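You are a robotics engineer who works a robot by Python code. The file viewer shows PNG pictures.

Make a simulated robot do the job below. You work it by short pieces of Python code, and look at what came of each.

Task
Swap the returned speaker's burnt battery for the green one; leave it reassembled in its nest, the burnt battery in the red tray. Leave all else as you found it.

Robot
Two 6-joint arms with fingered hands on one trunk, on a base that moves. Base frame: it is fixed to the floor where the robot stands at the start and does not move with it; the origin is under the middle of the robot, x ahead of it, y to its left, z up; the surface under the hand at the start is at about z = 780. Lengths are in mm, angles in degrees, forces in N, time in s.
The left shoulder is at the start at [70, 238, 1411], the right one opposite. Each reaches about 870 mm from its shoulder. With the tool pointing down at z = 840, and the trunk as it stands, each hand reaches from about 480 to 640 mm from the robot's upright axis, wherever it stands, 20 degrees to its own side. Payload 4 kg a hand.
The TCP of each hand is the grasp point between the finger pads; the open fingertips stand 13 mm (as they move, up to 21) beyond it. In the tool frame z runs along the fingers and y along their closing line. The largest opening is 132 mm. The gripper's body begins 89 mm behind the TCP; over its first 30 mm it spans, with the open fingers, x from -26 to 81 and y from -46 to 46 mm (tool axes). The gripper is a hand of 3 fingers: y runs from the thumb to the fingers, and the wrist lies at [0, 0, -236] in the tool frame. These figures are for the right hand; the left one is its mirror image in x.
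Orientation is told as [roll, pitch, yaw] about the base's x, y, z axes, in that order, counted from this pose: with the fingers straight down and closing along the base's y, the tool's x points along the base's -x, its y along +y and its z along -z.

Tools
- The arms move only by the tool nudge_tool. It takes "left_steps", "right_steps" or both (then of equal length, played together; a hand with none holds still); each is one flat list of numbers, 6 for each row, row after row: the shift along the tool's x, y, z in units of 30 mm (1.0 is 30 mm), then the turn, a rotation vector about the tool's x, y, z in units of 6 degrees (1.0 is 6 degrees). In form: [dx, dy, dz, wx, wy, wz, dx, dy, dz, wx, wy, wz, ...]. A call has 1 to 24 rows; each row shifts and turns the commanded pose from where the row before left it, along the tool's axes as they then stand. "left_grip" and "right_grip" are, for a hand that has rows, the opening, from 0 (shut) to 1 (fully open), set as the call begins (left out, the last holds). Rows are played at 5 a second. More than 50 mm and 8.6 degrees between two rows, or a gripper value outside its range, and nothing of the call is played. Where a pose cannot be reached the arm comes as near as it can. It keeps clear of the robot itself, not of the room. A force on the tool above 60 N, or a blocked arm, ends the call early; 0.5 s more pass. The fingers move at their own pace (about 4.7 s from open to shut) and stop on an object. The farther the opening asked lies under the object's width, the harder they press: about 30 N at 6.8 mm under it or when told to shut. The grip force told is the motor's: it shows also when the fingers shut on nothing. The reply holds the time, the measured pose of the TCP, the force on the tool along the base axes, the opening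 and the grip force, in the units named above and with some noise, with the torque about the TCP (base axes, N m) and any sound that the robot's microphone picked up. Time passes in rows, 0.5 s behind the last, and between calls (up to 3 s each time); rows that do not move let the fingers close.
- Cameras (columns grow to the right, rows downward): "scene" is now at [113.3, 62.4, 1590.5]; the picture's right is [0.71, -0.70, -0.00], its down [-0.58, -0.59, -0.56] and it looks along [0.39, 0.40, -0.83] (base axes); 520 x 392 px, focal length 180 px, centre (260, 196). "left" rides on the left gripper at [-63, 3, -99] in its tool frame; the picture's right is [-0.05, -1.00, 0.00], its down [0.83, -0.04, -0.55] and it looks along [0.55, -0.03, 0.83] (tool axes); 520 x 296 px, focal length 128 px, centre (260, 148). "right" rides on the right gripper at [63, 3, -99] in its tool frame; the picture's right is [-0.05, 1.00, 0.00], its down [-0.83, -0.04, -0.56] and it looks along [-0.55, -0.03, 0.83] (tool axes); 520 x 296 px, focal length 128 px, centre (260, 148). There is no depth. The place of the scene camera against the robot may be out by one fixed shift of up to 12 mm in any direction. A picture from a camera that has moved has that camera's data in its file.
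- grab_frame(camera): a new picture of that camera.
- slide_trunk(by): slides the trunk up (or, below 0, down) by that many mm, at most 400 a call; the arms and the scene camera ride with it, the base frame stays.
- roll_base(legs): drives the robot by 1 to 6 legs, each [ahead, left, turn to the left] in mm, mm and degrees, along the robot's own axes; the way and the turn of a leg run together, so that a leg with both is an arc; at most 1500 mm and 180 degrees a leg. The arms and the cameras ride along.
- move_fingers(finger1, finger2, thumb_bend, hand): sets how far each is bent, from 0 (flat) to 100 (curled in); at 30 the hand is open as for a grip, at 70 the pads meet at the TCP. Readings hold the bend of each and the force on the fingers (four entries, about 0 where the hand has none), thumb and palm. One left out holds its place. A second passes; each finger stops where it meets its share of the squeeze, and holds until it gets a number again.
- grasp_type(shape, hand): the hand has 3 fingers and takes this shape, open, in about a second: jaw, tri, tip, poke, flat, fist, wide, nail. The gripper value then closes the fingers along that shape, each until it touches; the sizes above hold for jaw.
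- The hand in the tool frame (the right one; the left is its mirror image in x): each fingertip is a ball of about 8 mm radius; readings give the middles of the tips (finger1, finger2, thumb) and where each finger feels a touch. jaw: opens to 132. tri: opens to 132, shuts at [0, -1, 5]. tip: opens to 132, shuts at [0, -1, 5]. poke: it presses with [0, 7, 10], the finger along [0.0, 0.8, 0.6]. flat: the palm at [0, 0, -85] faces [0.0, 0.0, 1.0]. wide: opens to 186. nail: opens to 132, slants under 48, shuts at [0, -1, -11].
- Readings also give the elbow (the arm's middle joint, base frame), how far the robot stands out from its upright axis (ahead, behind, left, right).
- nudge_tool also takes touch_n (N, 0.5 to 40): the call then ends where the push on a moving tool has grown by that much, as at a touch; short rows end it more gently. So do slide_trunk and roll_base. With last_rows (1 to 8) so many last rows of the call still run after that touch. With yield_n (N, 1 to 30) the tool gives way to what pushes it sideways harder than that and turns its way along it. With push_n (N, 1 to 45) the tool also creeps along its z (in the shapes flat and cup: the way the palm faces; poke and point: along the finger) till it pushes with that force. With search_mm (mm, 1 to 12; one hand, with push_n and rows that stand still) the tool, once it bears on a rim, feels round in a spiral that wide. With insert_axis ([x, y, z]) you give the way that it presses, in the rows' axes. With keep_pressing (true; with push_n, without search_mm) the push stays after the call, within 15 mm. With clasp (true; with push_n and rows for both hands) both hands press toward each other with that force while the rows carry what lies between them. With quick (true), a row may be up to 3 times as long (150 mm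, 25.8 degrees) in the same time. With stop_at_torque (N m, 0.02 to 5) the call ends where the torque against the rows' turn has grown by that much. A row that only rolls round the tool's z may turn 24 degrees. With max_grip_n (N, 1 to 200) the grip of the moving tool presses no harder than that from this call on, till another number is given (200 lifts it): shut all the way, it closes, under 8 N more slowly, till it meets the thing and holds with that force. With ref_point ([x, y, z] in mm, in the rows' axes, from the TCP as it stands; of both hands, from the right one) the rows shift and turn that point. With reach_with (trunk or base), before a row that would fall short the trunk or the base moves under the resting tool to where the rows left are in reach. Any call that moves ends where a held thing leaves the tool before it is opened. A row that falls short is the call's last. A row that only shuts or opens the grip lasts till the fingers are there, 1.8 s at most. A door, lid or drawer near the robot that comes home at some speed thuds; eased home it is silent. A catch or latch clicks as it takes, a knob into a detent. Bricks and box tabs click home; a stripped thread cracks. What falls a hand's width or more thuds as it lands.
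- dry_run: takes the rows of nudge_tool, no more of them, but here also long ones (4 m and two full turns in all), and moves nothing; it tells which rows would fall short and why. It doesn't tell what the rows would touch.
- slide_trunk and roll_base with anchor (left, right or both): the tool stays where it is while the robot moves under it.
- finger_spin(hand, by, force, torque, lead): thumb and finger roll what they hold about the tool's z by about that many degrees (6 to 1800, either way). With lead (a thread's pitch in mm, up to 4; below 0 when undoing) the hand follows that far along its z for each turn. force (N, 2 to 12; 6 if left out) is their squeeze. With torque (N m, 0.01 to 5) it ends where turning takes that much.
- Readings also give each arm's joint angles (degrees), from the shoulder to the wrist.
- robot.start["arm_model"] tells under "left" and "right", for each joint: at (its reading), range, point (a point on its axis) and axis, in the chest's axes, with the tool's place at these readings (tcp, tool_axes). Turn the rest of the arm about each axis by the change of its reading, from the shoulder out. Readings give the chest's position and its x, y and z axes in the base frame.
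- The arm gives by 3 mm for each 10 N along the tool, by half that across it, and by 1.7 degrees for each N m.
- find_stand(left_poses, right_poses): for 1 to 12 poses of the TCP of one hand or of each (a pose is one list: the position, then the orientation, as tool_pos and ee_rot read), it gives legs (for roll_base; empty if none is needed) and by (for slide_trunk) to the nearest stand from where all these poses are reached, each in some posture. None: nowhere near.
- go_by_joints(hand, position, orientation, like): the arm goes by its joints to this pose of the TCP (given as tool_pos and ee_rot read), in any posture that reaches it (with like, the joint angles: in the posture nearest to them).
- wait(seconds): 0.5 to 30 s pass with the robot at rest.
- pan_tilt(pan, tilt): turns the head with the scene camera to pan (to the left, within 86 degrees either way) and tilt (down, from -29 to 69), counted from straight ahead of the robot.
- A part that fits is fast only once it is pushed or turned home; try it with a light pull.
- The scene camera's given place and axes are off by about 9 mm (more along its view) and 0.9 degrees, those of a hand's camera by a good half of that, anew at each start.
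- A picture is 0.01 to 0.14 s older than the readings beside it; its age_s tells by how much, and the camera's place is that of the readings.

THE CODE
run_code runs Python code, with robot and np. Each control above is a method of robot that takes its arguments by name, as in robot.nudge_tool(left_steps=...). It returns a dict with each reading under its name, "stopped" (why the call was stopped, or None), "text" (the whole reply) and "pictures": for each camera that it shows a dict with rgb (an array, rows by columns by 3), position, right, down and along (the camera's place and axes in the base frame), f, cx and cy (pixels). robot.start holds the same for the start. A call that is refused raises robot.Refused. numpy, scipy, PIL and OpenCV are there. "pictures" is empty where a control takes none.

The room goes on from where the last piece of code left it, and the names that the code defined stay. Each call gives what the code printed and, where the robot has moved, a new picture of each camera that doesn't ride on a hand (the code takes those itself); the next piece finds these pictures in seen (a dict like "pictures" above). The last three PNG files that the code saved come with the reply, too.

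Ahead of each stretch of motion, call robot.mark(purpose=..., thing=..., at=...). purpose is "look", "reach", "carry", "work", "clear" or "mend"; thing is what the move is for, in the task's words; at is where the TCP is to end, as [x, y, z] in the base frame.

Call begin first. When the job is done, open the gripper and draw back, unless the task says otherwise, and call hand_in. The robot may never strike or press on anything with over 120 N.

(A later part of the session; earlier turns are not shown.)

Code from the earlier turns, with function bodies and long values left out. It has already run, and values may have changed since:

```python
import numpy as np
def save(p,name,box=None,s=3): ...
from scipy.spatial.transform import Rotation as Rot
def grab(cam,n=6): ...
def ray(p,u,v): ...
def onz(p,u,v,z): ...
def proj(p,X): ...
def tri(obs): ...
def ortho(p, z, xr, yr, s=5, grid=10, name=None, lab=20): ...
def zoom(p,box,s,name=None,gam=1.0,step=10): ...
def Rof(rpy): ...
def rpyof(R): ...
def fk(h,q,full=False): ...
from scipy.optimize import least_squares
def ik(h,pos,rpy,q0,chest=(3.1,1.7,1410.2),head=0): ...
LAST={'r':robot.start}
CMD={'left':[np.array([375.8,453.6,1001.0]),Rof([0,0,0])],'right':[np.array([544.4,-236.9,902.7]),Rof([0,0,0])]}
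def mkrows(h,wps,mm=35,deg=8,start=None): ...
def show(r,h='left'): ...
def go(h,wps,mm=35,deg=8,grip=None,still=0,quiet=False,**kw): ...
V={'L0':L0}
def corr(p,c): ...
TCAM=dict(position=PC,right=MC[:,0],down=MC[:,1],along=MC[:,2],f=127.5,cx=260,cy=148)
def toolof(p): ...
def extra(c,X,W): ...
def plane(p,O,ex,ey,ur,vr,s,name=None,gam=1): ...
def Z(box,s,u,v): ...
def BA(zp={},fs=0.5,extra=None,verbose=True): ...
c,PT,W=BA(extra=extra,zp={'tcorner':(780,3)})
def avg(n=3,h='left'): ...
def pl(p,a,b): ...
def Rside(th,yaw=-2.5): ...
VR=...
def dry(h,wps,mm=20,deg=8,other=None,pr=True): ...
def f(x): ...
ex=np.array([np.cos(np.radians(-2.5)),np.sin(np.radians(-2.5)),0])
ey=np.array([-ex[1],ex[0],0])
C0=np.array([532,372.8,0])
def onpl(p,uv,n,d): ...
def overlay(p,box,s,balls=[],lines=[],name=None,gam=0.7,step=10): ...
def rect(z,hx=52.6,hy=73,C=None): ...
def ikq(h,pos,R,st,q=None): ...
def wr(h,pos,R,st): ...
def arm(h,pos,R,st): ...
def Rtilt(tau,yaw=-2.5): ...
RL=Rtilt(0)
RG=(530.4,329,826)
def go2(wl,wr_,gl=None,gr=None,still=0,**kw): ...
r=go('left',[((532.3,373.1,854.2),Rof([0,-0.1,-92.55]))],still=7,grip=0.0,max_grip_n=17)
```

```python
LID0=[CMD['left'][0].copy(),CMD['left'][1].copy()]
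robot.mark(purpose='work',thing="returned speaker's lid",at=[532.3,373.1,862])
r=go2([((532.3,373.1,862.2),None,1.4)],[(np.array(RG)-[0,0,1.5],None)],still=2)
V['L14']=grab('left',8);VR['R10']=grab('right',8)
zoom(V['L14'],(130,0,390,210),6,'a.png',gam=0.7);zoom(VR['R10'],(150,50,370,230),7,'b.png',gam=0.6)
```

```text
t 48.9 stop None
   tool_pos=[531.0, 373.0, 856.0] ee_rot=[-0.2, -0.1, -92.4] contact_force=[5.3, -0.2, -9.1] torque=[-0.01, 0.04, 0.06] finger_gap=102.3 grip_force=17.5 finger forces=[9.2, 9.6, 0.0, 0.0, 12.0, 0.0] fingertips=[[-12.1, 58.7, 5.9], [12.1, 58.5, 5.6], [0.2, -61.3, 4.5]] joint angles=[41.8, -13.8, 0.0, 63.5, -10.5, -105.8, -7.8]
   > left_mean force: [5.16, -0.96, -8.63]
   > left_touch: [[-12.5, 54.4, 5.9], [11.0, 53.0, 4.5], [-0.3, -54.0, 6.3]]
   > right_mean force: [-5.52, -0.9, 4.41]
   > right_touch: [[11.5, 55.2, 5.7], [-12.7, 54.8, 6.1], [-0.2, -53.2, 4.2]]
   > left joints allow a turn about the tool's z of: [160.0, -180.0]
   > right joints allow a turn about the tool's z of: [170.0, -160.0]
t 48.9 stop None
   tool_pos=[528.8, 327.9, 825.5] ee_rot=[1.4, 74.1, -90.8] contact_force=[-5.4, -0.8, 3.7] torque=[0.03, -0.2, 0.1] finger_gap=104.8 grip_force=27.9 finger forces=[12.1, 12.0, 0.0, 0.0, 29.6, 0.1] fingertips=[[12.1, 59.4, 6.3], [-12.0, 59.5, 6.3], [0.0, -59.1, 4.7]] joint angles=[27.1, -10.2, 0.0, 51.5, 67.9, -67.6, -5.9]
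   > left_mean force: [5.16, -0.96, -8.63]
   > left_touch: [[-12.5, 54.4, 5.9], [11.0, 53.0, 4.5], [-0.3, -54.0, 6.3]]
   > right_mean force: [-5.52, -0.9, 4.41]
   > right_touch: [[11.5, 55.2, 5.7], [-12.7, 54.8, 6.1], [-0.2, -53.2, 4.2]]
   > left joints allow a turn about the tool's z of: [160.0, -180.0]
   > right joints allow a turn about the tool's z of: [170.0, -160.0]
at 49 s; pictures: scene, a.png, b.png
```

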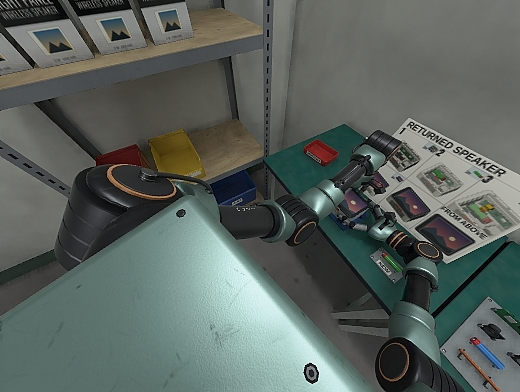

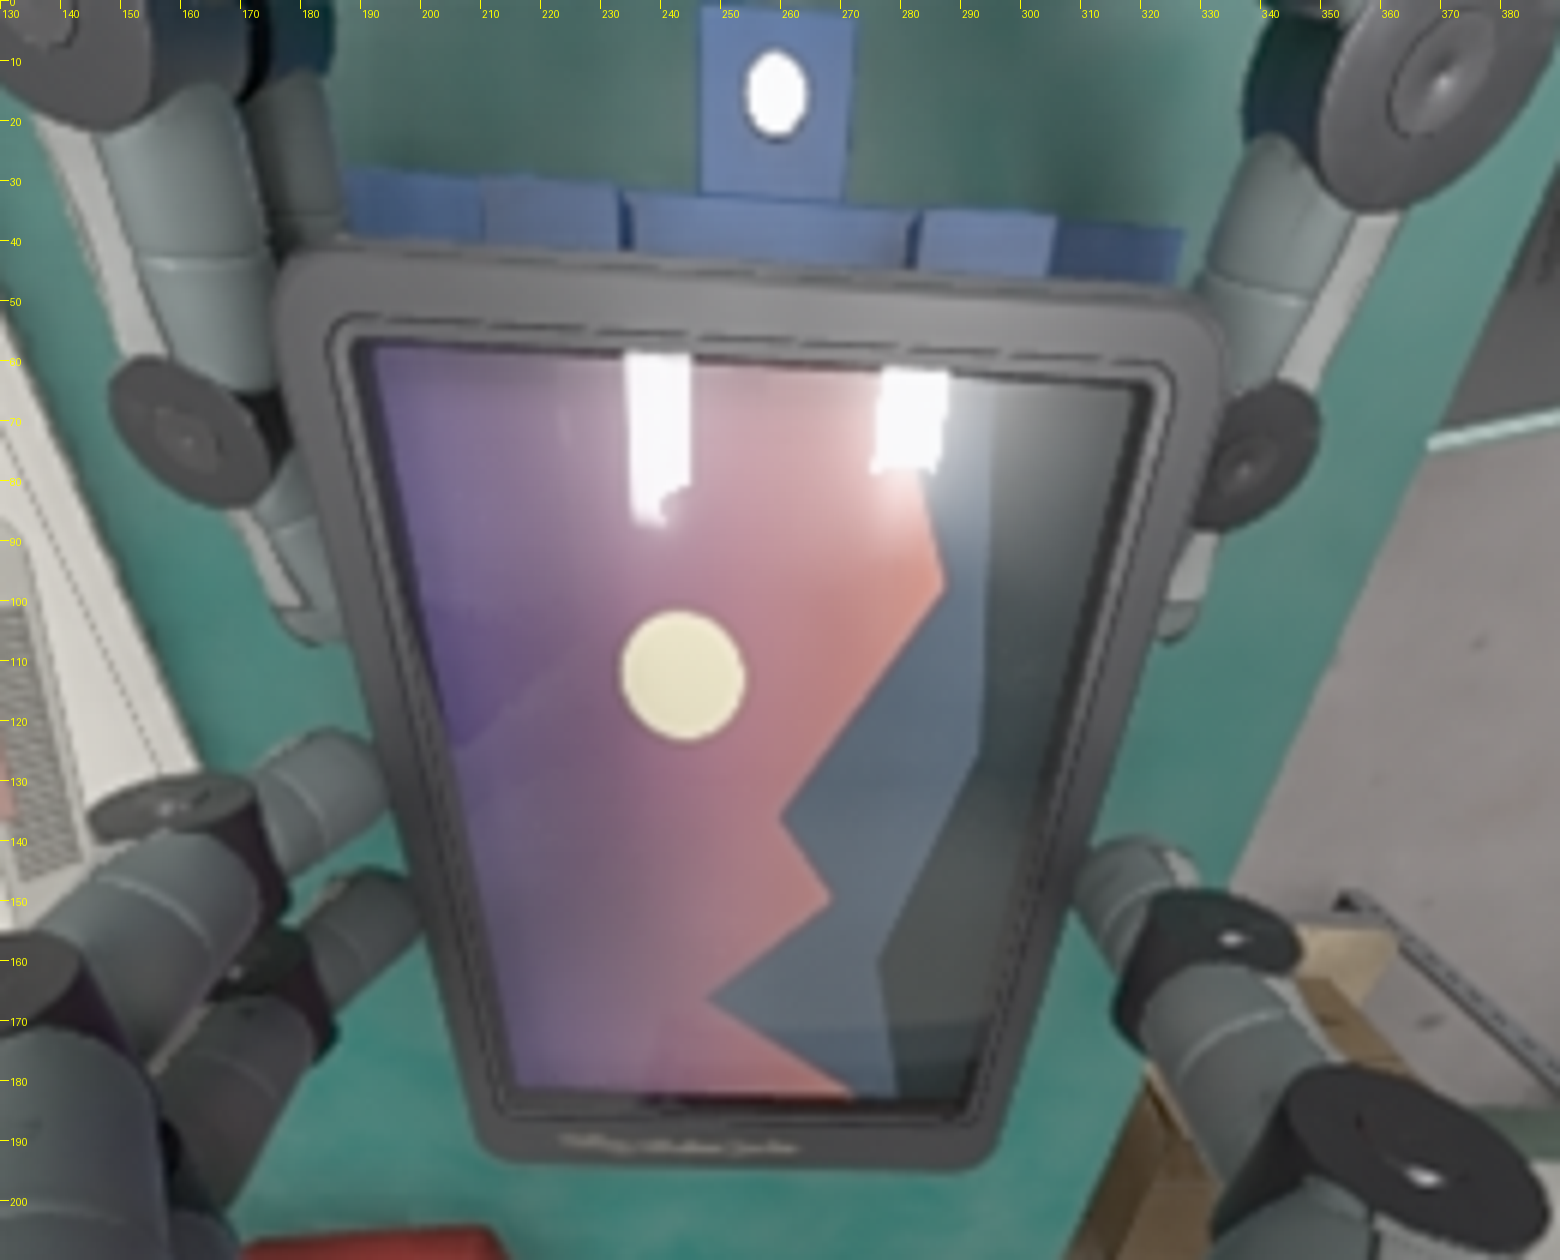

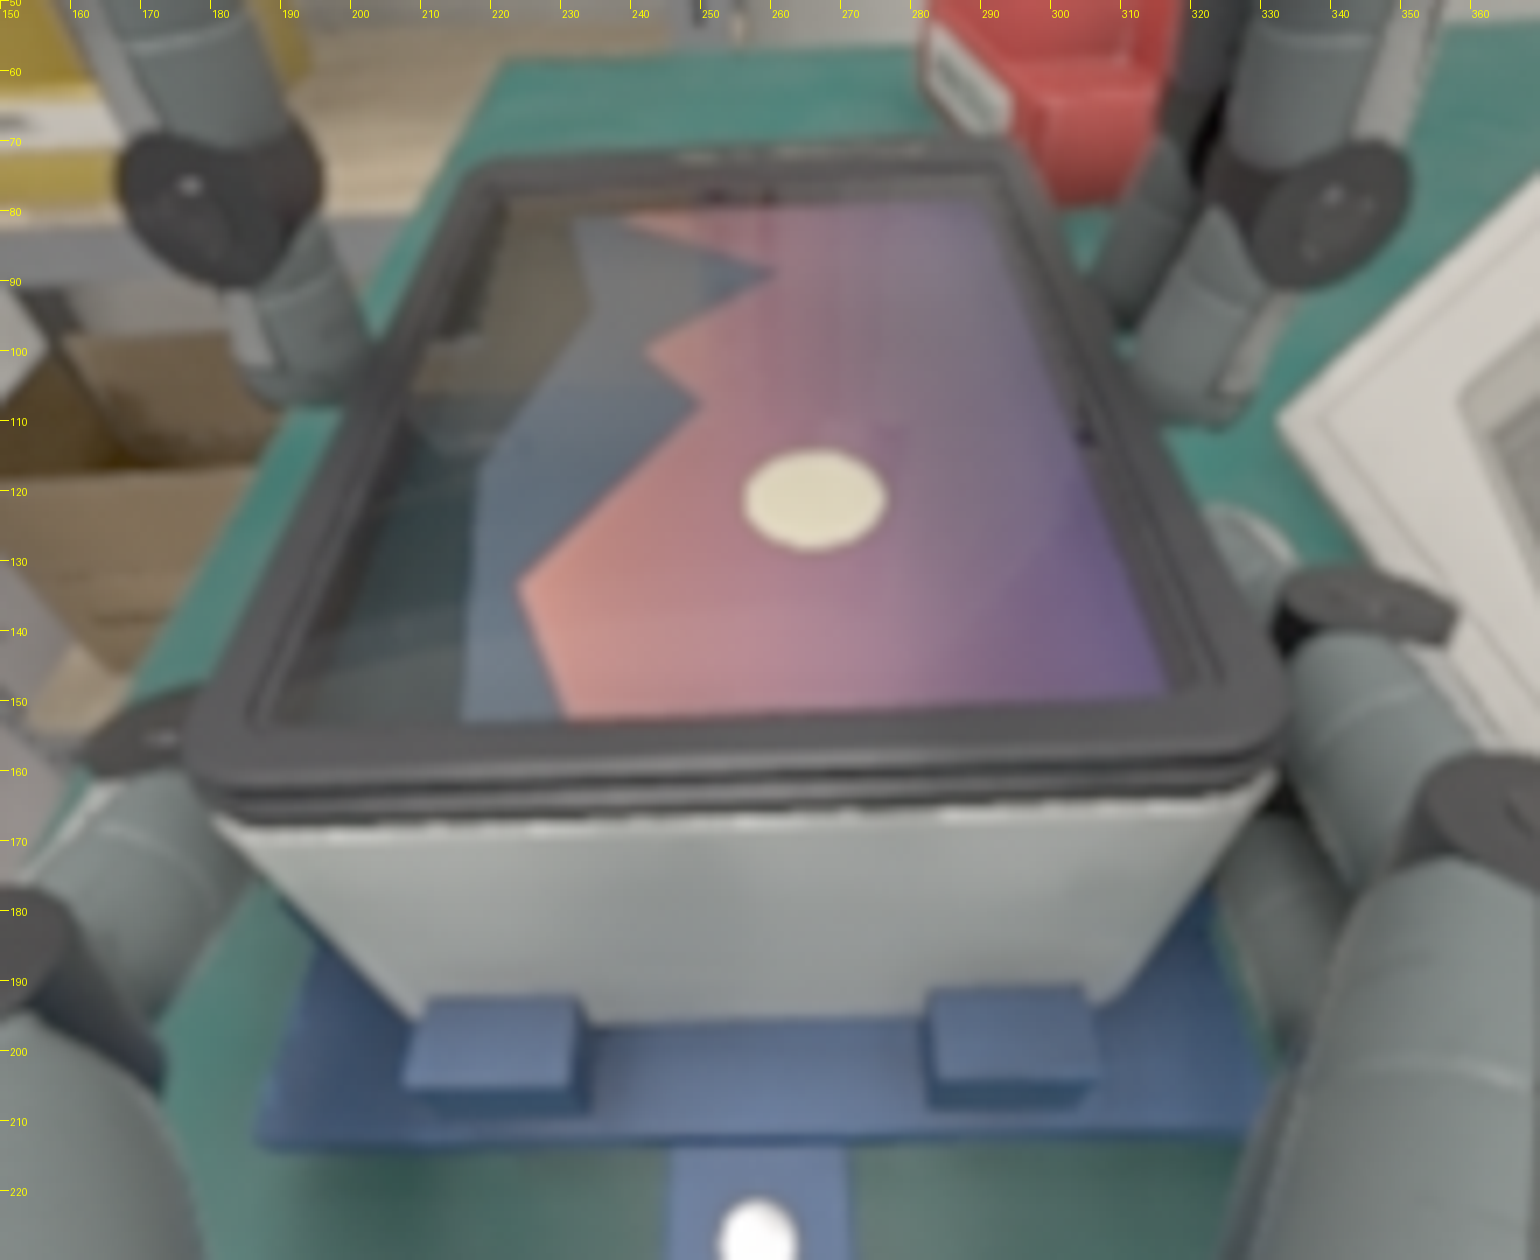

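```python
robot.mark(purpose='mend',thing="returned speaker's lid",at=[532.5,373.1,852.8])
r=go('left',[((532.3,373.1,854.5),None,4)],still=1)
r=go('left',[],still=2,grip=113/132)
V['L15']=grab('left',8)
print(toolof(V['L15'])[0],rpyof(toolof(V['L15'])[1]))
```

```text
t 49.8 stop None
   tool_pos=[533.3, 373.7, 854.7] ee_rot=[0.0, -0.1, -92.5] contact_force=[2.6, 0.5, -0.7] torque=[-0.04, 0.08, 0.04] finger_gap=102.3 grip_force=16.4 finger forces=[8.6, 9.2, 0.0, 0.0, 14.6, 0.0] fingertips=[[-12.1, 58.7, 5.9], [12.1, 58.5, 5.6], [0.2, -61.3, 4.5]] joint angles=[41.8, -13.7, 0.0, 63.0, -10.5, -105.1, -7.8]
   > left_touch: [[-11.9, 54.1, 5.8], [10.9, 53.2, 4.4], [-0.5, -54.8, 5.1]]
   > right_touch: [[12.3, 55.6, 5.9], [-11.8, 55.5, 6.2], [0.2, -53.1, 4.4]]
   > left joints allow a turn about the tool's z of: [160.0, -180.0]
t 51.0 stop None
   tool_pos=[531.8, 372.0, 853.4] ee_rot=[0.0, -0.1, -92.5] contact_force=[0.0, -0.9, -0.2] torque=[0.01, 0.03, 0.0] finger_gap=113.2 grip_force=0.1 finger forces=[0.0, 0.1, 0.1, 0.1, 0.0, 0.1] fingertips=[[-11.3, 63.6, 6.4], [12.3, 63.9, 4.5], [-0.1, -65.8, 3.8]] joint angles=[41.6, -13.7, 0.0, 63.2, -10.5, -105.1, -7.9]
   > left_mean force: [1.0, 0.27, 0.03]
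   > right_mean force: [-1.84, -0.91, 2.92]
   > right_touch: [[12.0, 54.7, 6.0], [-12.0, 54.6, 5.6], [-0.3, -53.0, 4.3]]
   > left joints allow a turn about the tool's z of: [160.0, -180.0]
[532.4 374.3 854.7] [  0.1  -0.2 -92.4]
at 51 s; pictures: scene
```

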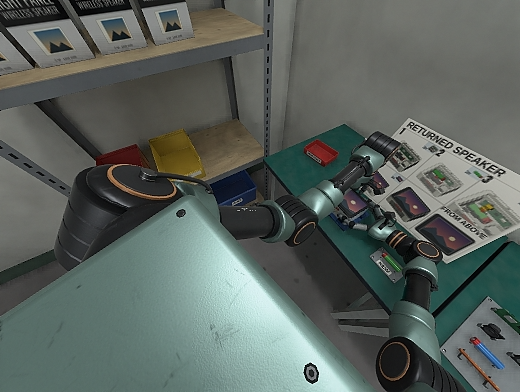

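```python
RLID=Rot.from_euler('y',-0.65,degrees=True).as_matrix()@CMD['left'][1]
r=go('left',[((532.6,373.1,852.9),RLID)],still=6,grip=0.0,max_grip_n=25)
V['L16']=grab('left',8);VR['R11']=grab('right',8)
print(toolof(V['L16'])[0],rpyof(toolof(V['L16'])[1]))
LID0=[CMD['left'][0].copy(),CMD['left'][1].copy()];LID0r=r
robot.mark(purpose='work',thing="returned speaker's lid",at=[533,373.1,864])
r=go2([((534.6,373.1,864),None,1.6)],[(np.array(RG)-[0.5,0,3],None,0.4)],still=2)
V['L17']=grab('left',8);VR['R12']=grab('right',8)
zoom(V['L17'],(130,0,390,210),6,'a.png',gam=0.7);zoom(VR['R12'],(150,50,370,230),7,'b.png',gam=0.6)
```

```text
t 52.5 stop None
   tool_pos=[530.8, 372.0, 851.9] ee_rot=[0.6, -0.3, -92.5] contact_force=[1.5, -0.7, 0.4] torque=[-0.03, -0.05, 0.04] finger_gap=102.8 grip_force=24.9 finger forces=[11.9, 12.1, 0.0, 0.1, 22.8, 0.1] fingertips=[[-11.4, 59.3, 5.8], [11.5, 59.8, 4.8], [-0.5, -59.0, 5.0]] joint angles=[41.2, -13.6, 0.0, 63.8, -10.2, -104.8, -7.9]
   > left_mean force: [1.52, 0.18, 0.38]
   > left_touch: [[-11.8, 54.7, 5.4], [10.7, 53.0, 5.6], [-0.1, -54.0, 3.4]]
   > right_mean force: [-1.18, -0.43, 2.94]
   > right_touch: [[11.7, 55.5, 5.5], [-12.1, 55.0, 6.6], [-0.2, -52.0, 3.5]]
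   > left joints allow a turn about the tool's z of: [160.0, -180.0]
[531.3 373.5 852.4] [  0.7  -0.5 -92.4]
t 54.6 stop None
   tool_pos=[532.6, 371.8, 856.7] ee_rot=[0.3, -0.4, -92.7] contact_force=[-1.7, -3.1, -16.0] torque=[0.02, 0.05, -0.03] finger_gap=101.9 grip_force=24.6 finger forces=[11.4, 11.8, 0.0, 0.0, 24.5, 0.0] fingertips=[[-12.4, 59.0, 5.3], [12.1, 59.5, 6.5], [0.0, -60.4, 4.6]] joint angles=[41.9, -13.7, 0.0, 63.4, -10.1, -105.5, -7.9]
   > left_mean force: [-1.33, -2.0, -16.76]
   > left_touch: [[-12.0, 54.0, 6.1], [10.8, 54.4, 6.2], [0.9, -54.4, 3.7]]
   > right_mean force: [-2.4, -2.58, 9.83]
   > right_touch: [[11.3, 55.2, 6.4], [-11.6, 55.1, 6.5], [-0.1, -52.6, 4.0]]
   > left joints allow a turn about the tool's z of: [160.0, -180.0]
   > right joints allow a turn about the tool's z of: [180.0, -160.0]
t 54.6 stop None
   tool_pos=[530.5, 328.9, 828.8] ee_rot=[-0.7, 74.2, -93.1] contact_force=[-3.3, -2.7, 10.1] torque=[0.03, 0.2, 0.0] finger_gap=104.8 grip_force=28.1 finger forces=[13.2, 12.6, 0.0, 0.0, 28.4, 0.1] fingertips=[[12.1, 59.4, 6.3], [-12.0, 59.5, 6.3], [0.0, -59.1, 4.7]] joint angles=[27.3, -10.2, 0.0, 51.4, 68.0, -67.4, -5.4]
   > left_mean force: [-1.33, -2.0, -16.76]
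   > left_touch: [[-12.0, 54.0, 6.1], [10.8, 54.4, 6.2], [0.9, -54.4, 3.7]]
   > right_mean force: [-2.4, -2.58, 9.83]
   > right_touch: [[11.3, 55.2, 6.4], [-11.6, 55.1, 6.5], [-0.1, -52.6, 4.0]]
   > left joints allow a turn about the tool's z of: [160.0, -180.0]
   > right joints allow a turn about the tool's z of: [180.0, -160.0]
at 55 s; pictures: scene, a.png, b.png
```

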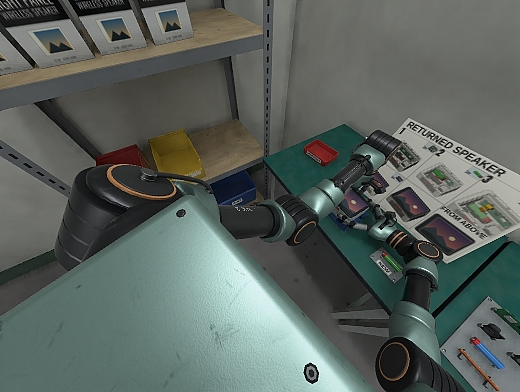

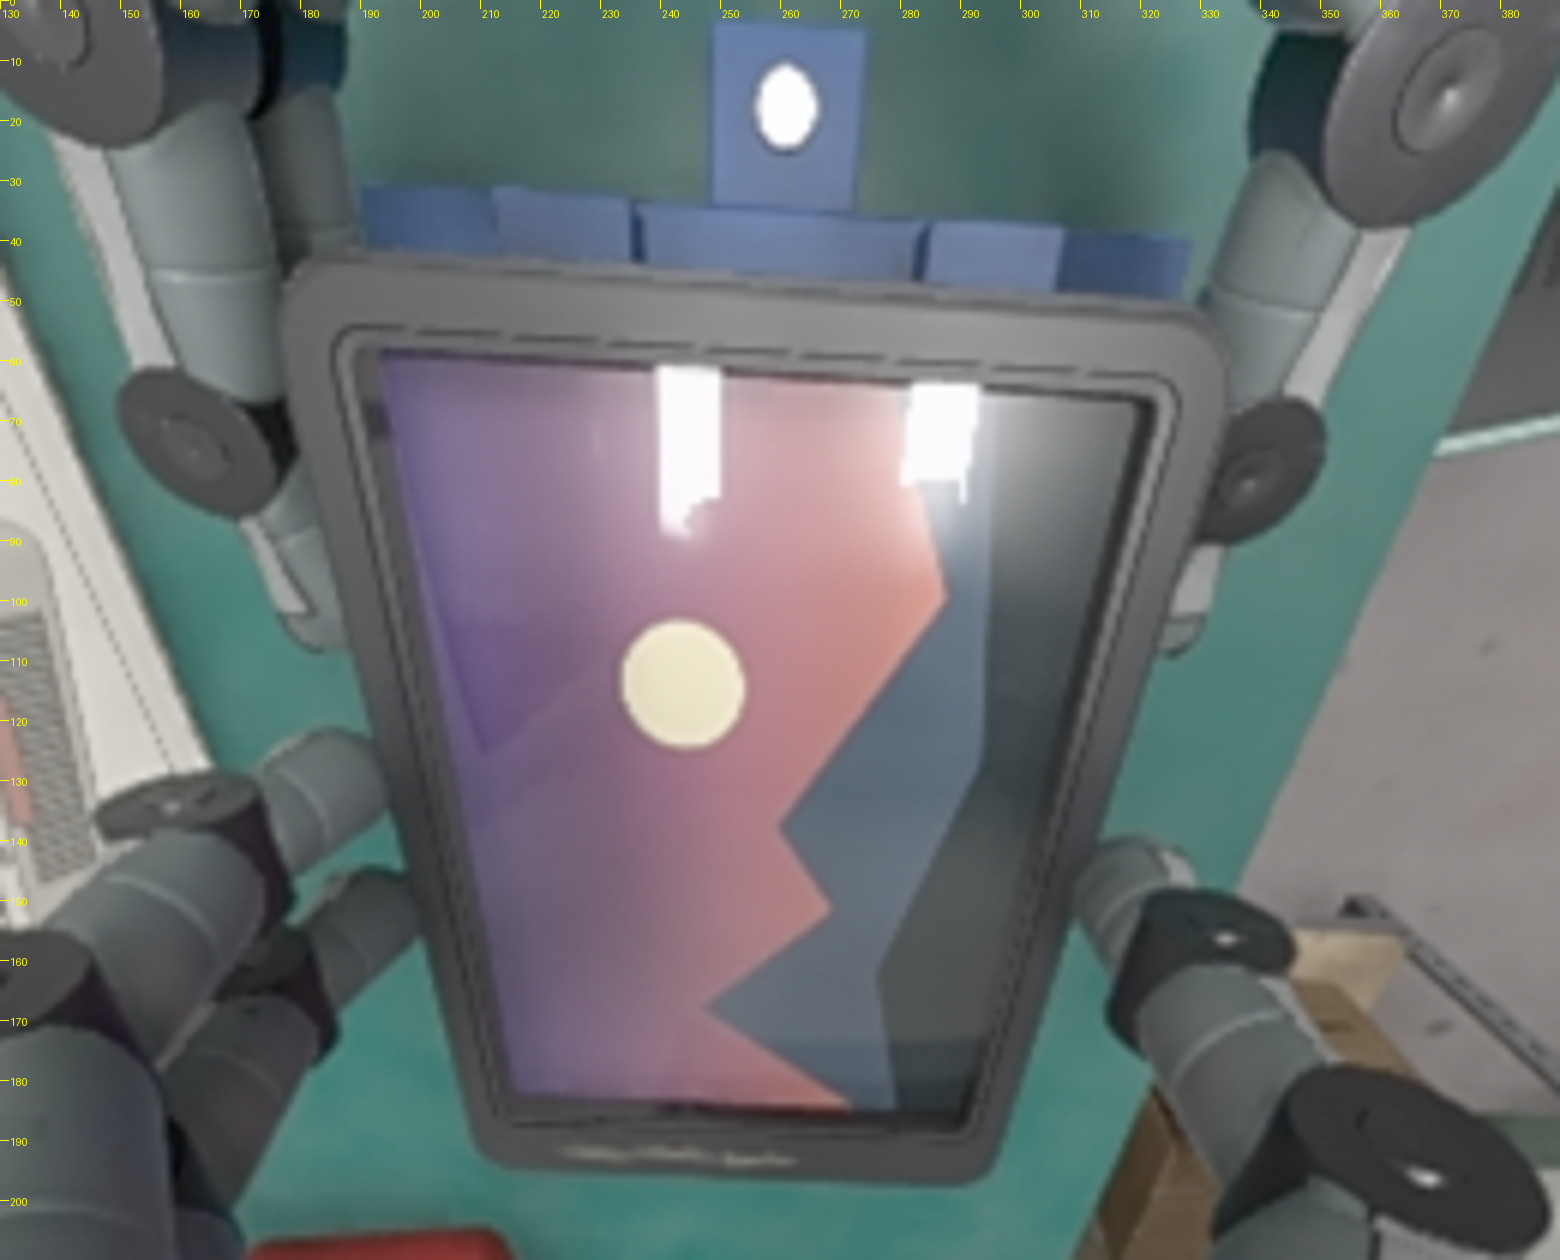

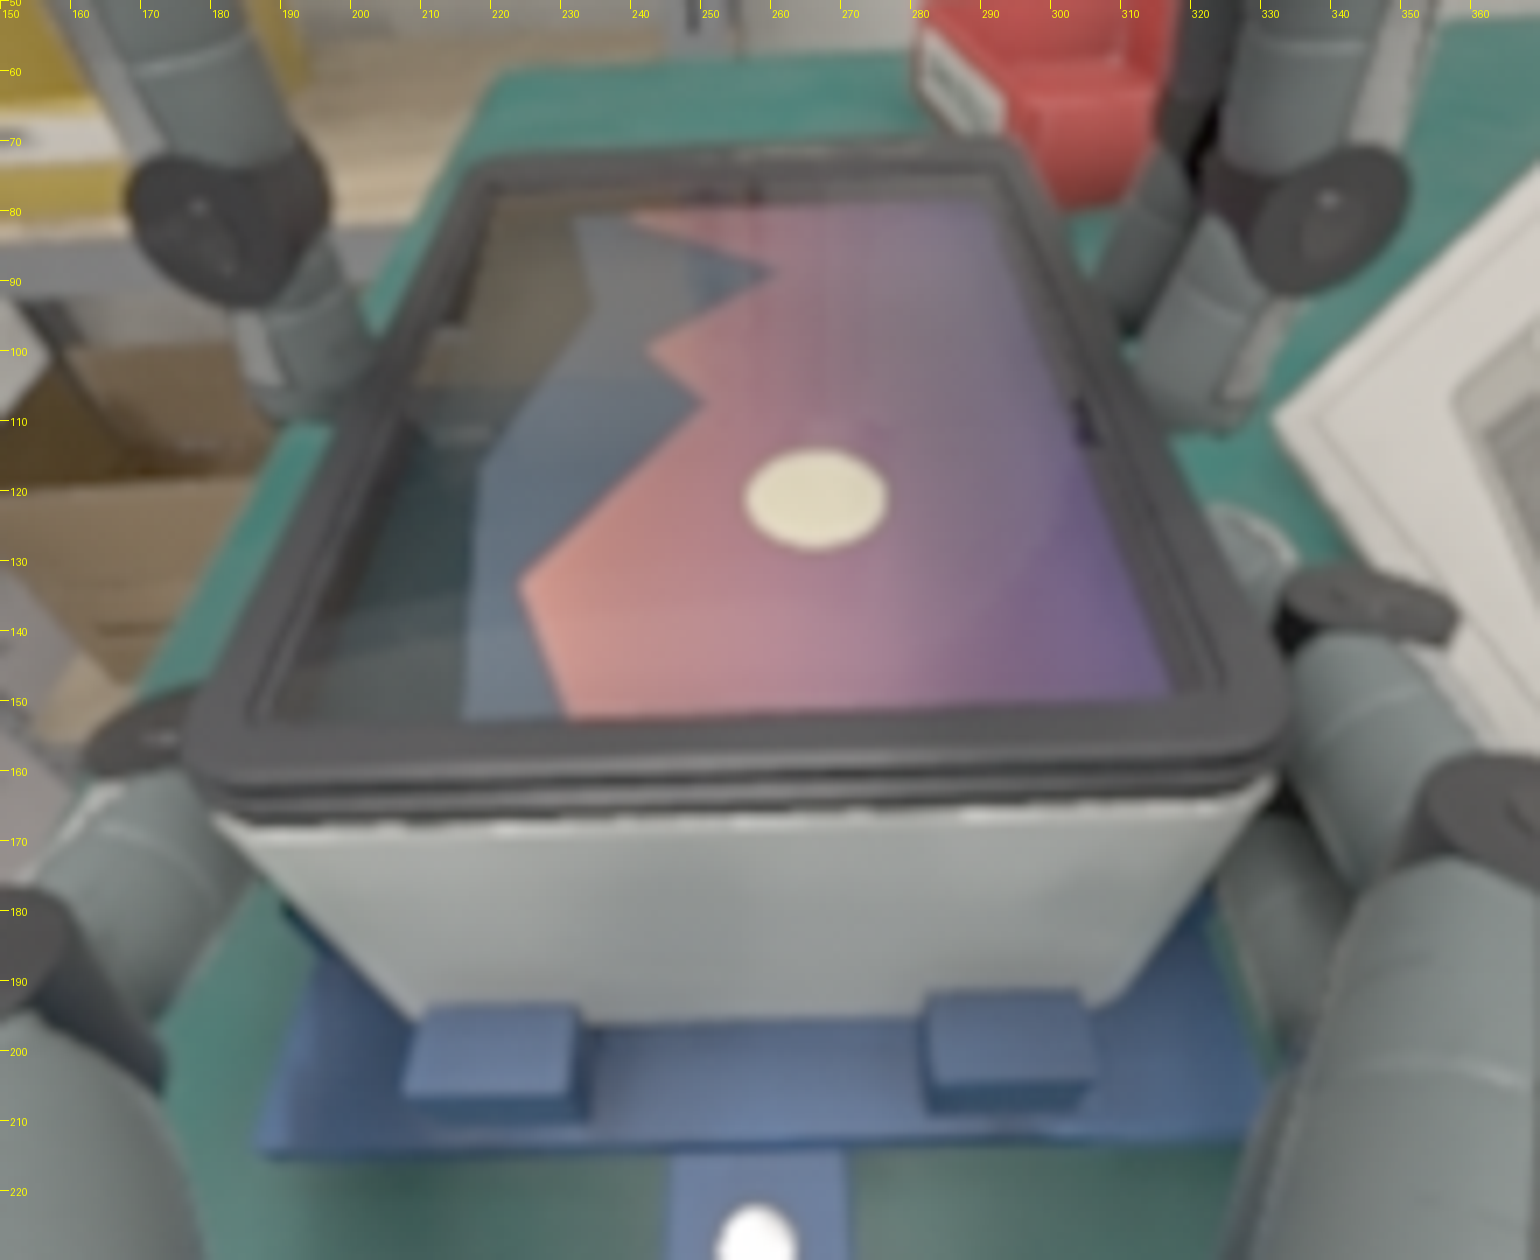

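```python
from scipy.ndimage import map_coordinates,gaussian_filter
# lid model: points on the picture (lid frame: origin at lid centre on the picture plane)
zp=845.8
gx,gy=np.meshgrid(np.arange(-40,24,0.8),np.arange(-44,48,0.8))
LPTS=np.stack([gx.ravel(),gy.ravel(),0*gx.ravel()],1)
RS=np.array([ex,ey,[0,0,1]]).T
def samp(p,X,img=None):
    uv=proj(p,X)-0.5;img=p['rgb'] if img is None else img
    return np.stack([map_coordinates(img[...,k],[uv[:,1],uv[:,0]],order=1,mode='nearest') for k in range(3)],1)
def hp(a):
    a=a.reshape(*gx.shape,3);a=gaussian_filter(a,(1.3,1.3,0))-gaussian_filter(a,(5,5,0));return (a/a.std()).ravel()
REF=hp(samp(W['L3'],LPTS@RS.T+C0+[0,0,zp]))
def lidpose(p,P0,R0):
    def f(x): return hp(samp(p,LPTS@(R0@Rot.from_rotvec(np.radians(x[3:])).as_matrix()).T+P0+x[:3]))-REF
    s=least_squares(f,np.zeros(6)+1e-3,jac=lambda x:np.stack([(f(x+0.1*e)-f(x-0.1*e))/0.2 for e in np.eye(6)],1),loss='soft_l1',f_scale=0.5,max_nfev=25)
    return P0+s.x[:3],R0@Rot.from_rotvec(np.radians(s.x[3:])).as_matrix(),np.sqrt(np.mean(s.fun**2))
def intool(p):
    t=corr(TCAM,c);t['rgb']=p['rgb'];return t
RLT=RL.T@RS
def lid_in_tool(k,z0=8):
    P,R,e=lidpose(intool(V[k]),np.array([0,0,z0]),RLT)
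    print(k,np.round(P,2).tolist(),np.round(np.degrees(Rot.from_matrix(R@RLT.T).as_rotvec()),2).tolist(),round(e,2));return P,R
for k in ['L4','L5','L8','L9','L13','L14','L15','L16','L17']: lid_in_tool(k)
```

```text
L4 [0.5, -0.89, 6.24] [0.37, 0.53, 0.13] 0.17
L5 [0.45, -0.9, 6.72] [0.37, -0.44, 0.12] 0.18
L8 [0.08, 0.31, 8.74] [0.53, 0.54, 0.08] 0.17
L9 [-0.05, 0.3, 9.01] [0.77, -0.33, 0.06] 0.18
L13 [0.02, -0.73, 9.0] [0.42, 0.41, -0.12] 0.17
L14 [0.05, -0.46, 10.45] [-0.22, 1.08, -0.22] 0.17
L15 [0.85, 1.06, 8.53] [0.67, 0.46, 0.01] 0.18
L16 [1.31, 0.34, 7.78] [1.2, 0.74, 0.01] 0.18
L17 [1.17, -0.38, 9.31] [1.16, 1.57, 0.05] 0.17
at 55 s; pictures: none, as the robot has not moved
```

```python
r=go2([((534.2,372.8,866.5),None,0.9)],[(np.array(RG)-[1.0,0.5,6],None,1.1)],still=2)
V['L18']=grab('left',8);VR['R13']=grab('right',8)
lid_in_tool('L18')
zoom(V['L18'],(130,0,390,210),6,'a.png',gam=0.7);zoom(VR['R13'],(150,50,370,230),7,'b.png',gam=0.6)
```

```text
t 55.7 stop None
   tool_pos=[533.4, 372.1, 868.0] ee_rot=[0.6, -0.5, -92.5] contact_force=[0.3, 0.3, -2.1] torque=[-0.01, 0.02, 0.01] finger_gap=101.9 grip_force=25.0 finger forces=[11.3, 11.8, 0.0, 0.1, 23.1, 0.0] fingertips=[[-12.4, 59.0, 5.3], [12.1, 59.5, 6.5], [0.0, -60.4, 4.6]] joint angles=[42.3, -13.8, 0.0, 64.3, -10.2, -106.5, -7.9]
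   > left_mean force: [-0.18, 0.2, -1.47]
   > left_touch: [[-12.4, 53.6, 5.8], [10.9, 54.2, 6.4], [0.1, -53.8, 4.3]]
   > right_mean force: [-0.18, 0.05, 9.82]
   > right_touch: [[12.8, 55.4, 5.4], [-12.3, 54.6, 5.8], [0.4, -52.6, 4.1]]
   > left joints allow a turn about the tool's z of: [160.0, -180.0]
   > right joints allow a turn about the tool's z of: [180.0, -160.0]
   > heard: pop
t 55.7 stop None
   tool_pos=[529.8, 328.9, 826.2] ee_rot=[0.0, 74.4, -92.4] contact_force=[-0.4, -0.1, 10.5] torque=[-0.02, 0.1, 0.0] finger_gap=104.8 grip_force=28.2 finger forces=[13.8, 13.5, 0.1, 0.0, 27.7, 0.0] fingertips=[[12.1, 59.4, 6.3], [-12.0, 59.5, 6.3], [-0.7, -58.1, 4.6]] joint angles=[27.6, -10.1, 0.0, 50.2, 68.6, -67.1, -6.4]
   > left_mean force: [-0.18, 0.2, -1.47]
   > left_touch: [[-12.4, 53.6, 5.8], [10.9, 54.2, 6.4], [0.1, -53.8, 4.3]]
   > right_mean force: [-0.18, 0.05, 9.82]
   > right_touch: [[12.8, 55.4, 5.4], [-12.3, 54.6, 5.8], [0.4, -52.6, 4.1]]
   > left joints allow a turn about the tool's z of: [160.0, -180.0]
   > right joints allow a turn about the tool's z of: [180.0, -160.0]
   > heard: pop
L18 [1.27, -0.33, 8.23] [1.23, 0.68, 0.0] 0.18
at 56 s; pictures: scene, a.png, b.png
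```

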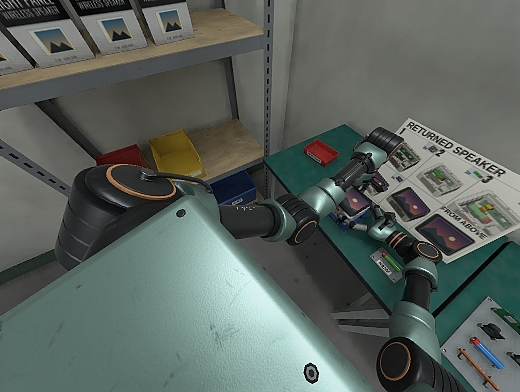

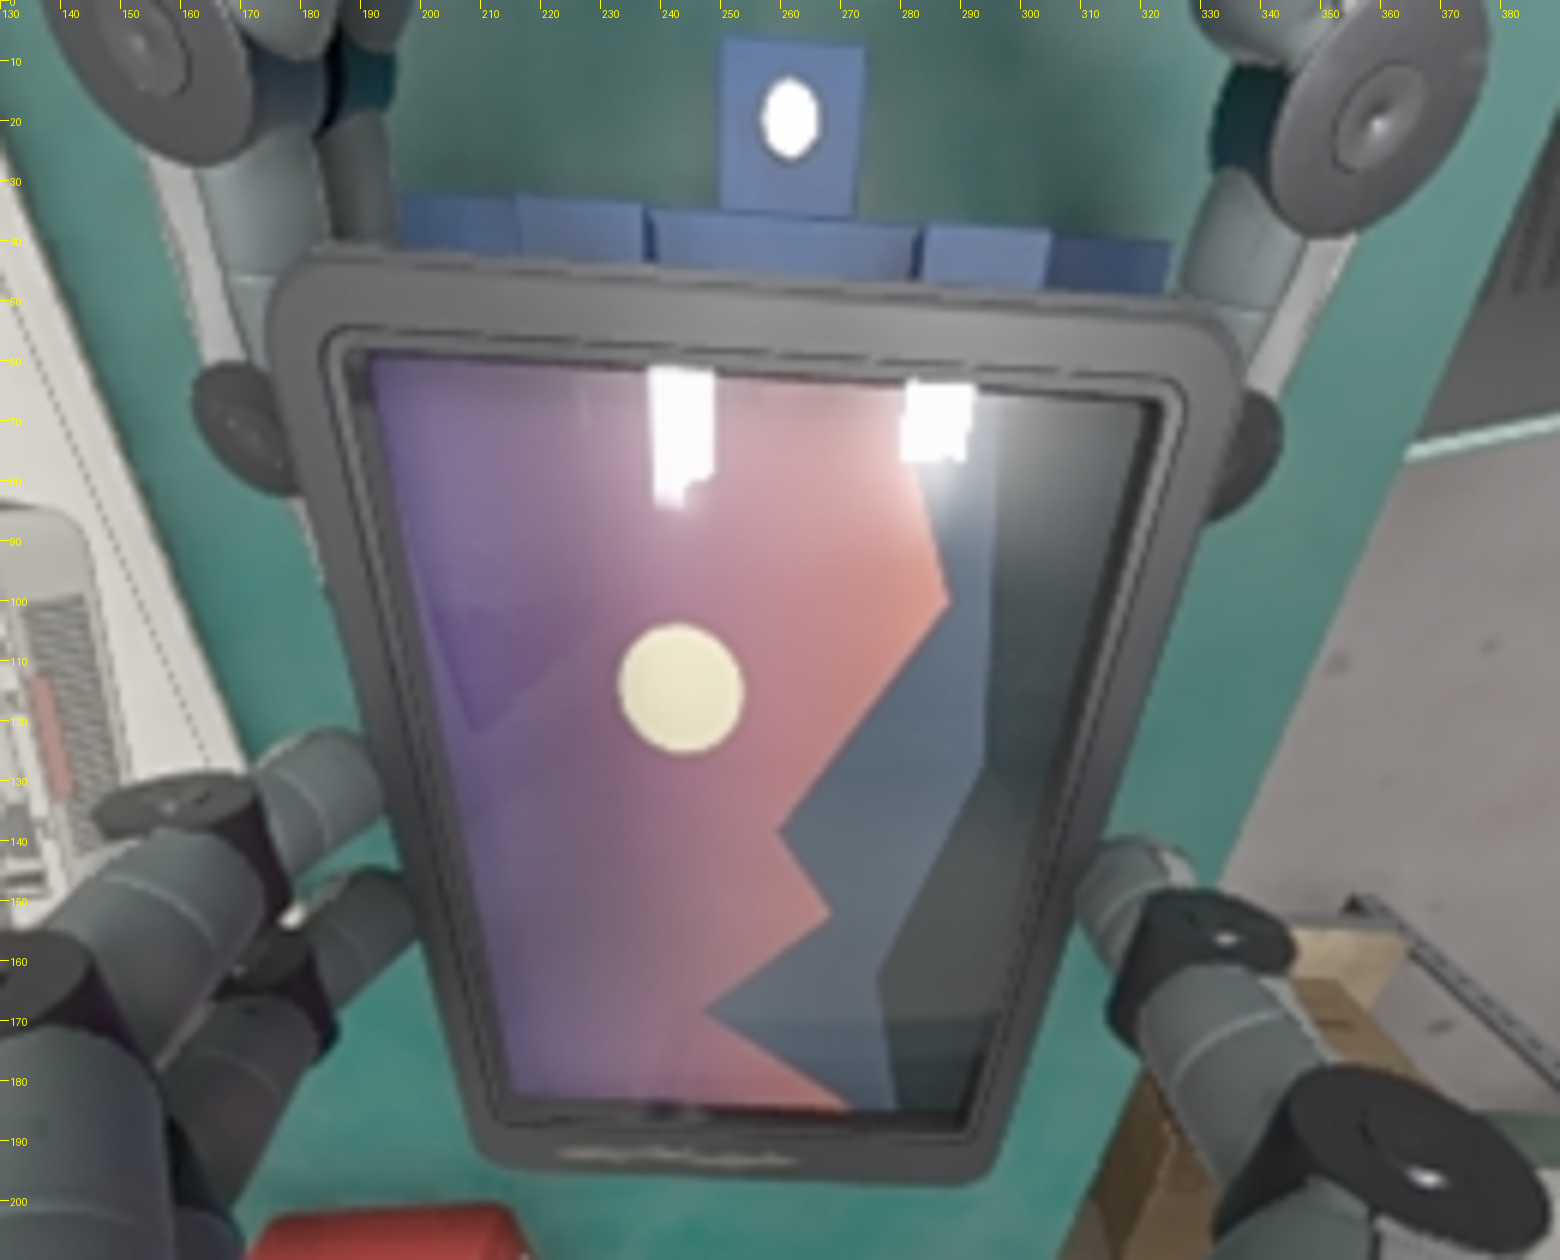

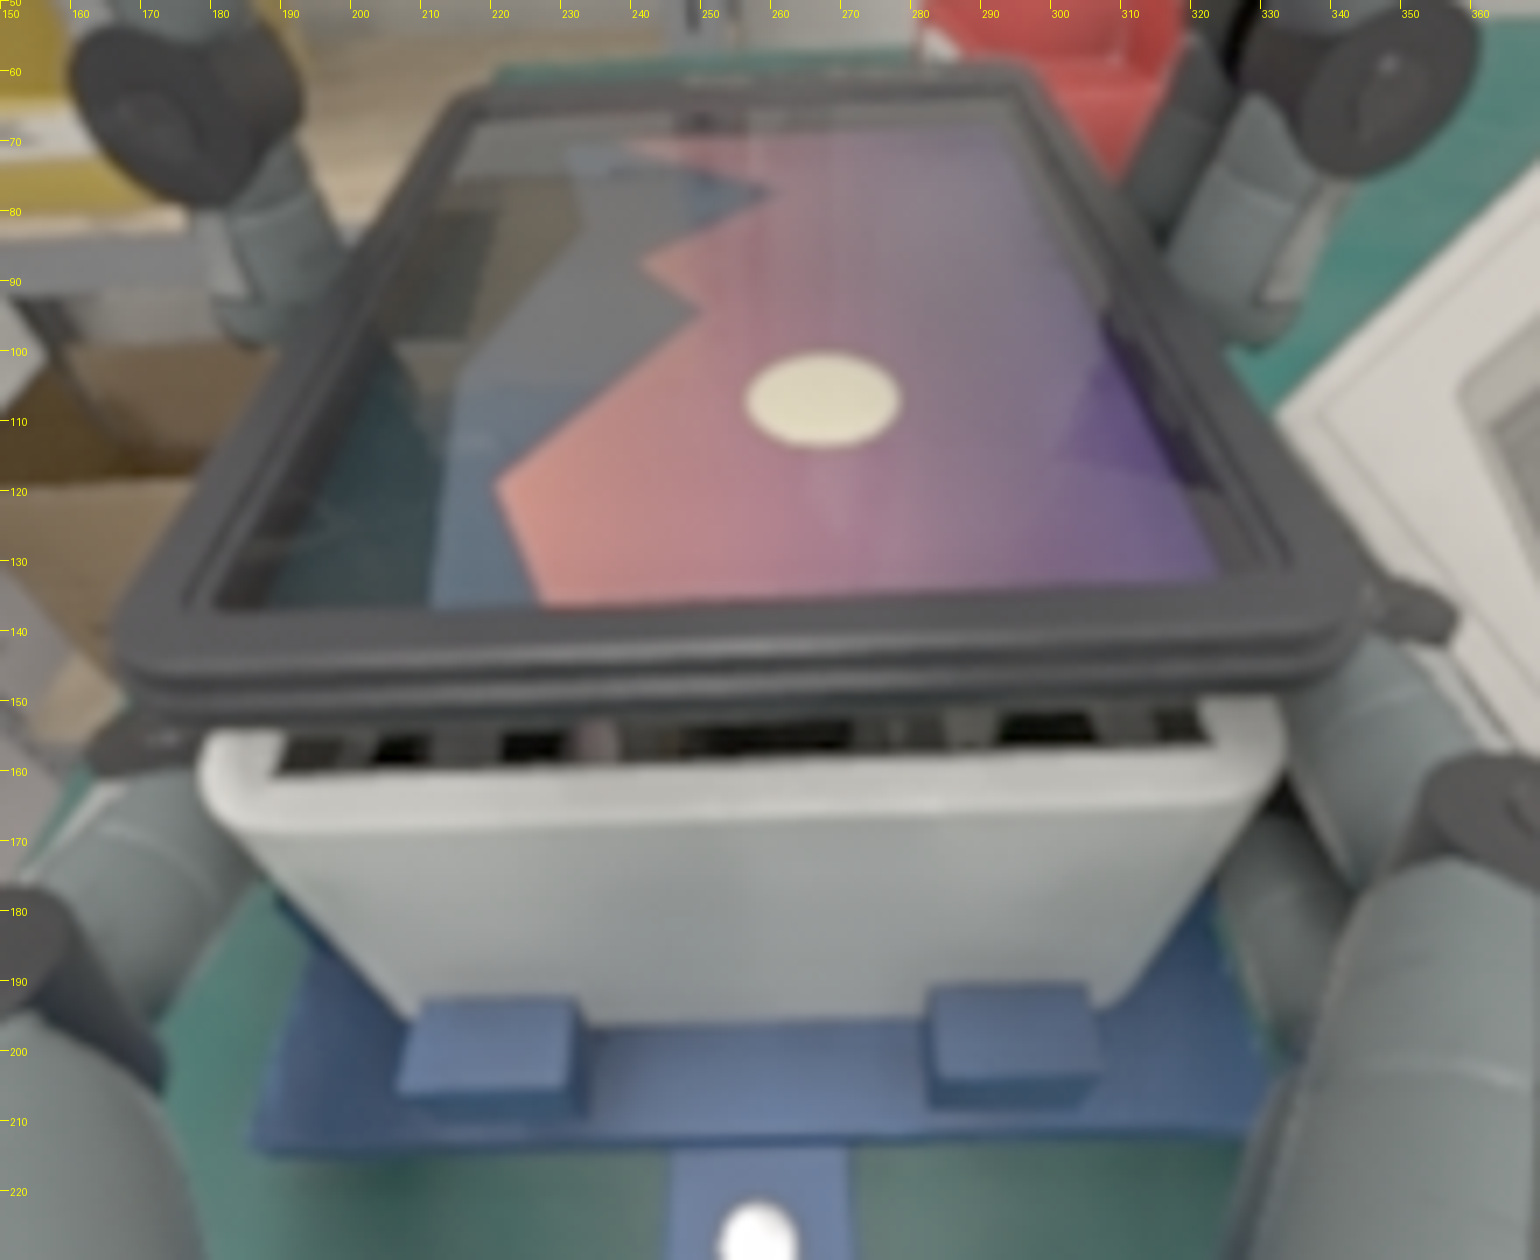

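```python
robot.mark(purpose='carry',thing="returned speaker's lid",at=[497,575,800])
r=go('left',[((534.2,373,895),None,8)])
V['L19']=grab('left',8);VR['R14']=grab('right',8)
zoom(VR['R14'],(110,20,410,230),5,'b.png',gam=0.6)
dry('left',[((510,530,893),None,30),((497,575,860),None,25),((497,575,795),None,15)])
```

```text
t 56.9 stop None
   tool_pos=[532.7, 372.9, 894.5] ee_rot=[0.6, -0.5, -92.6] contact_force=[-1.0, -0.1, -1.2] torque=[0.03, 0.04, 0.0] finger_gap=101.9 grip_force=25.0 finger forces=[11.3, 11.7, 0.0, 0.0, 22.9, 0.1] fingertips=[[-12.4, 59.0, 5.3], [12.1, 59.5, 6.5], [0.0, -60.4, 4.6]] joint angles=[43.8, -14.1, 0.0, 66.9, -10.4, -110.5, -8.2]
   > left_touch: [[-12.2, 53.8, 5.5], [10.8, 53.6, 6.1], [0.2, -53.7, 3.8]]
   > right_touch: [[11.7, 54.1, 5.3], [-12.5, 55.4, 5.9], [0.1, -52.8, 3.8]]
   > left joints allow a turn about the tool's z of: [160.0, -180.0]
14 every row is in reach
at 57 s; pictures: scene, b.png
```

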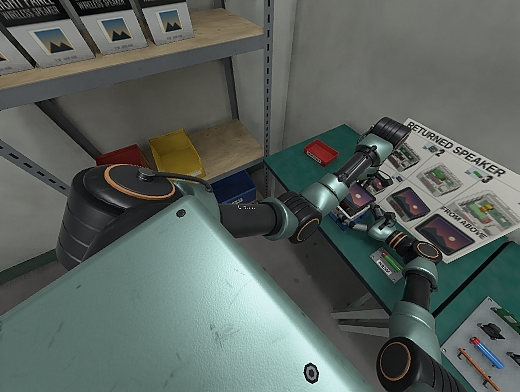

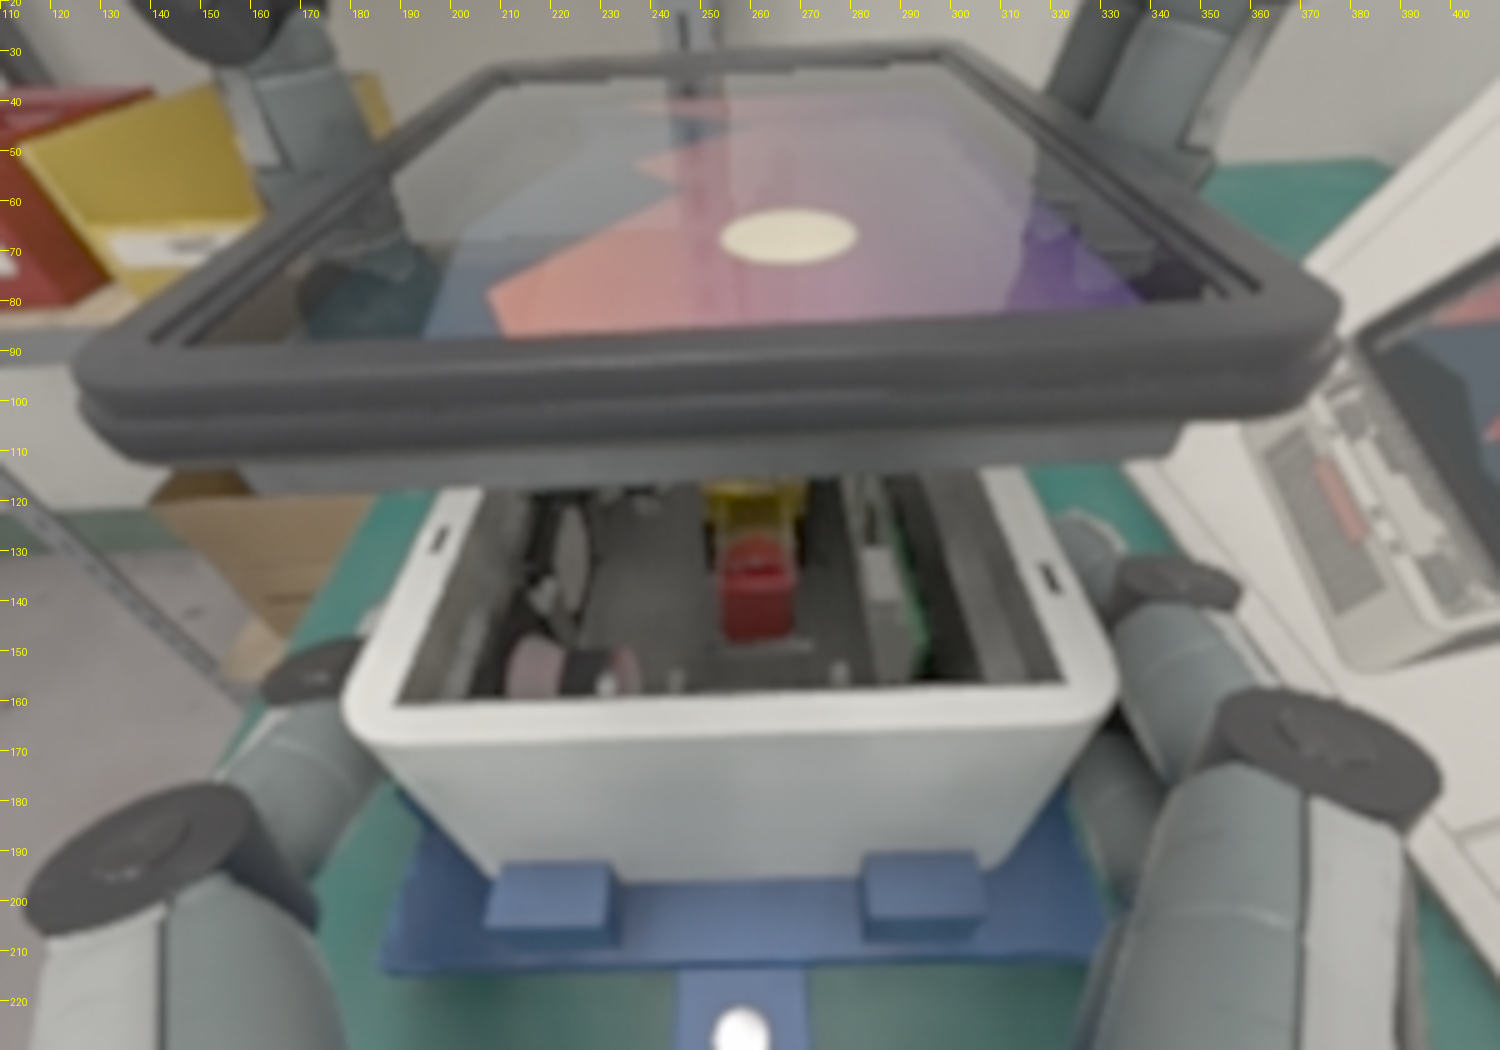

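```python
r=go('left',[((528,410,895),None,20),((506,535,888),None,32),((497,572,855),None,26),((497,575,812),None,15)],quiet=True)
r=go('left',[((497,575,790),None,2)],touch_n=2.5)
V['L20']=grab('left',8);VR['R15']=grab('right',12)
lid_in_tool('L20')
save(V['L20'],'a.png');zoom(VR['R15'],(170,60,345,180),9,'b.png',gam=0.55)
```

```text
t 61.8 stop stopped in row 9 (left hand): the force on the tool changed by as much as was asked; the commanded pose now lies on the row's line, as far along as the tool got
   tool_pos=[497.8, 574.7, 798.8] ee_rot=[0.8, -0.1, -92.5] contact_force=[-0.7, 0.5, 0.6] torque=[0.02, 0.04, 0.0] finger_gap=101.7 grip_force=24.6 finger forces=[11.2, 11.2, 0.1, 0.0, 22.9, 0.0] fingertips=[[-12.4, 59.0, 5.3], [12.1, 59.5, 6.5], [0.0, -60.4, 4.6]] joint angles=[40.7, 9.7, 0.0, 55.7, 7.7, -96.0, -19.8]
   > left_touch: [[-12.0, 54.6, 5.8], [10.5, 52.6, 5.4], [-0.8, -55.4, 4.1]]
   > right_touch: [[11.2, 54.2, 5.2], [-12.2, 55.1, 6.0], [0.2, -53.1, 4.6]]
   > left joints allow a turn about the tool's z of: [150.0, -190.0]
   > stopped in row 9 (left hand): the force on the tool changed by as much as was asked; the commanded pose now lies on the row's line, as far along as the tool got
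L20 [1.35, -0.62, 8.16] [1.62, 0.6, 0.03] 0.22
at 62 s; pictures: scene, a.png, b.png
```

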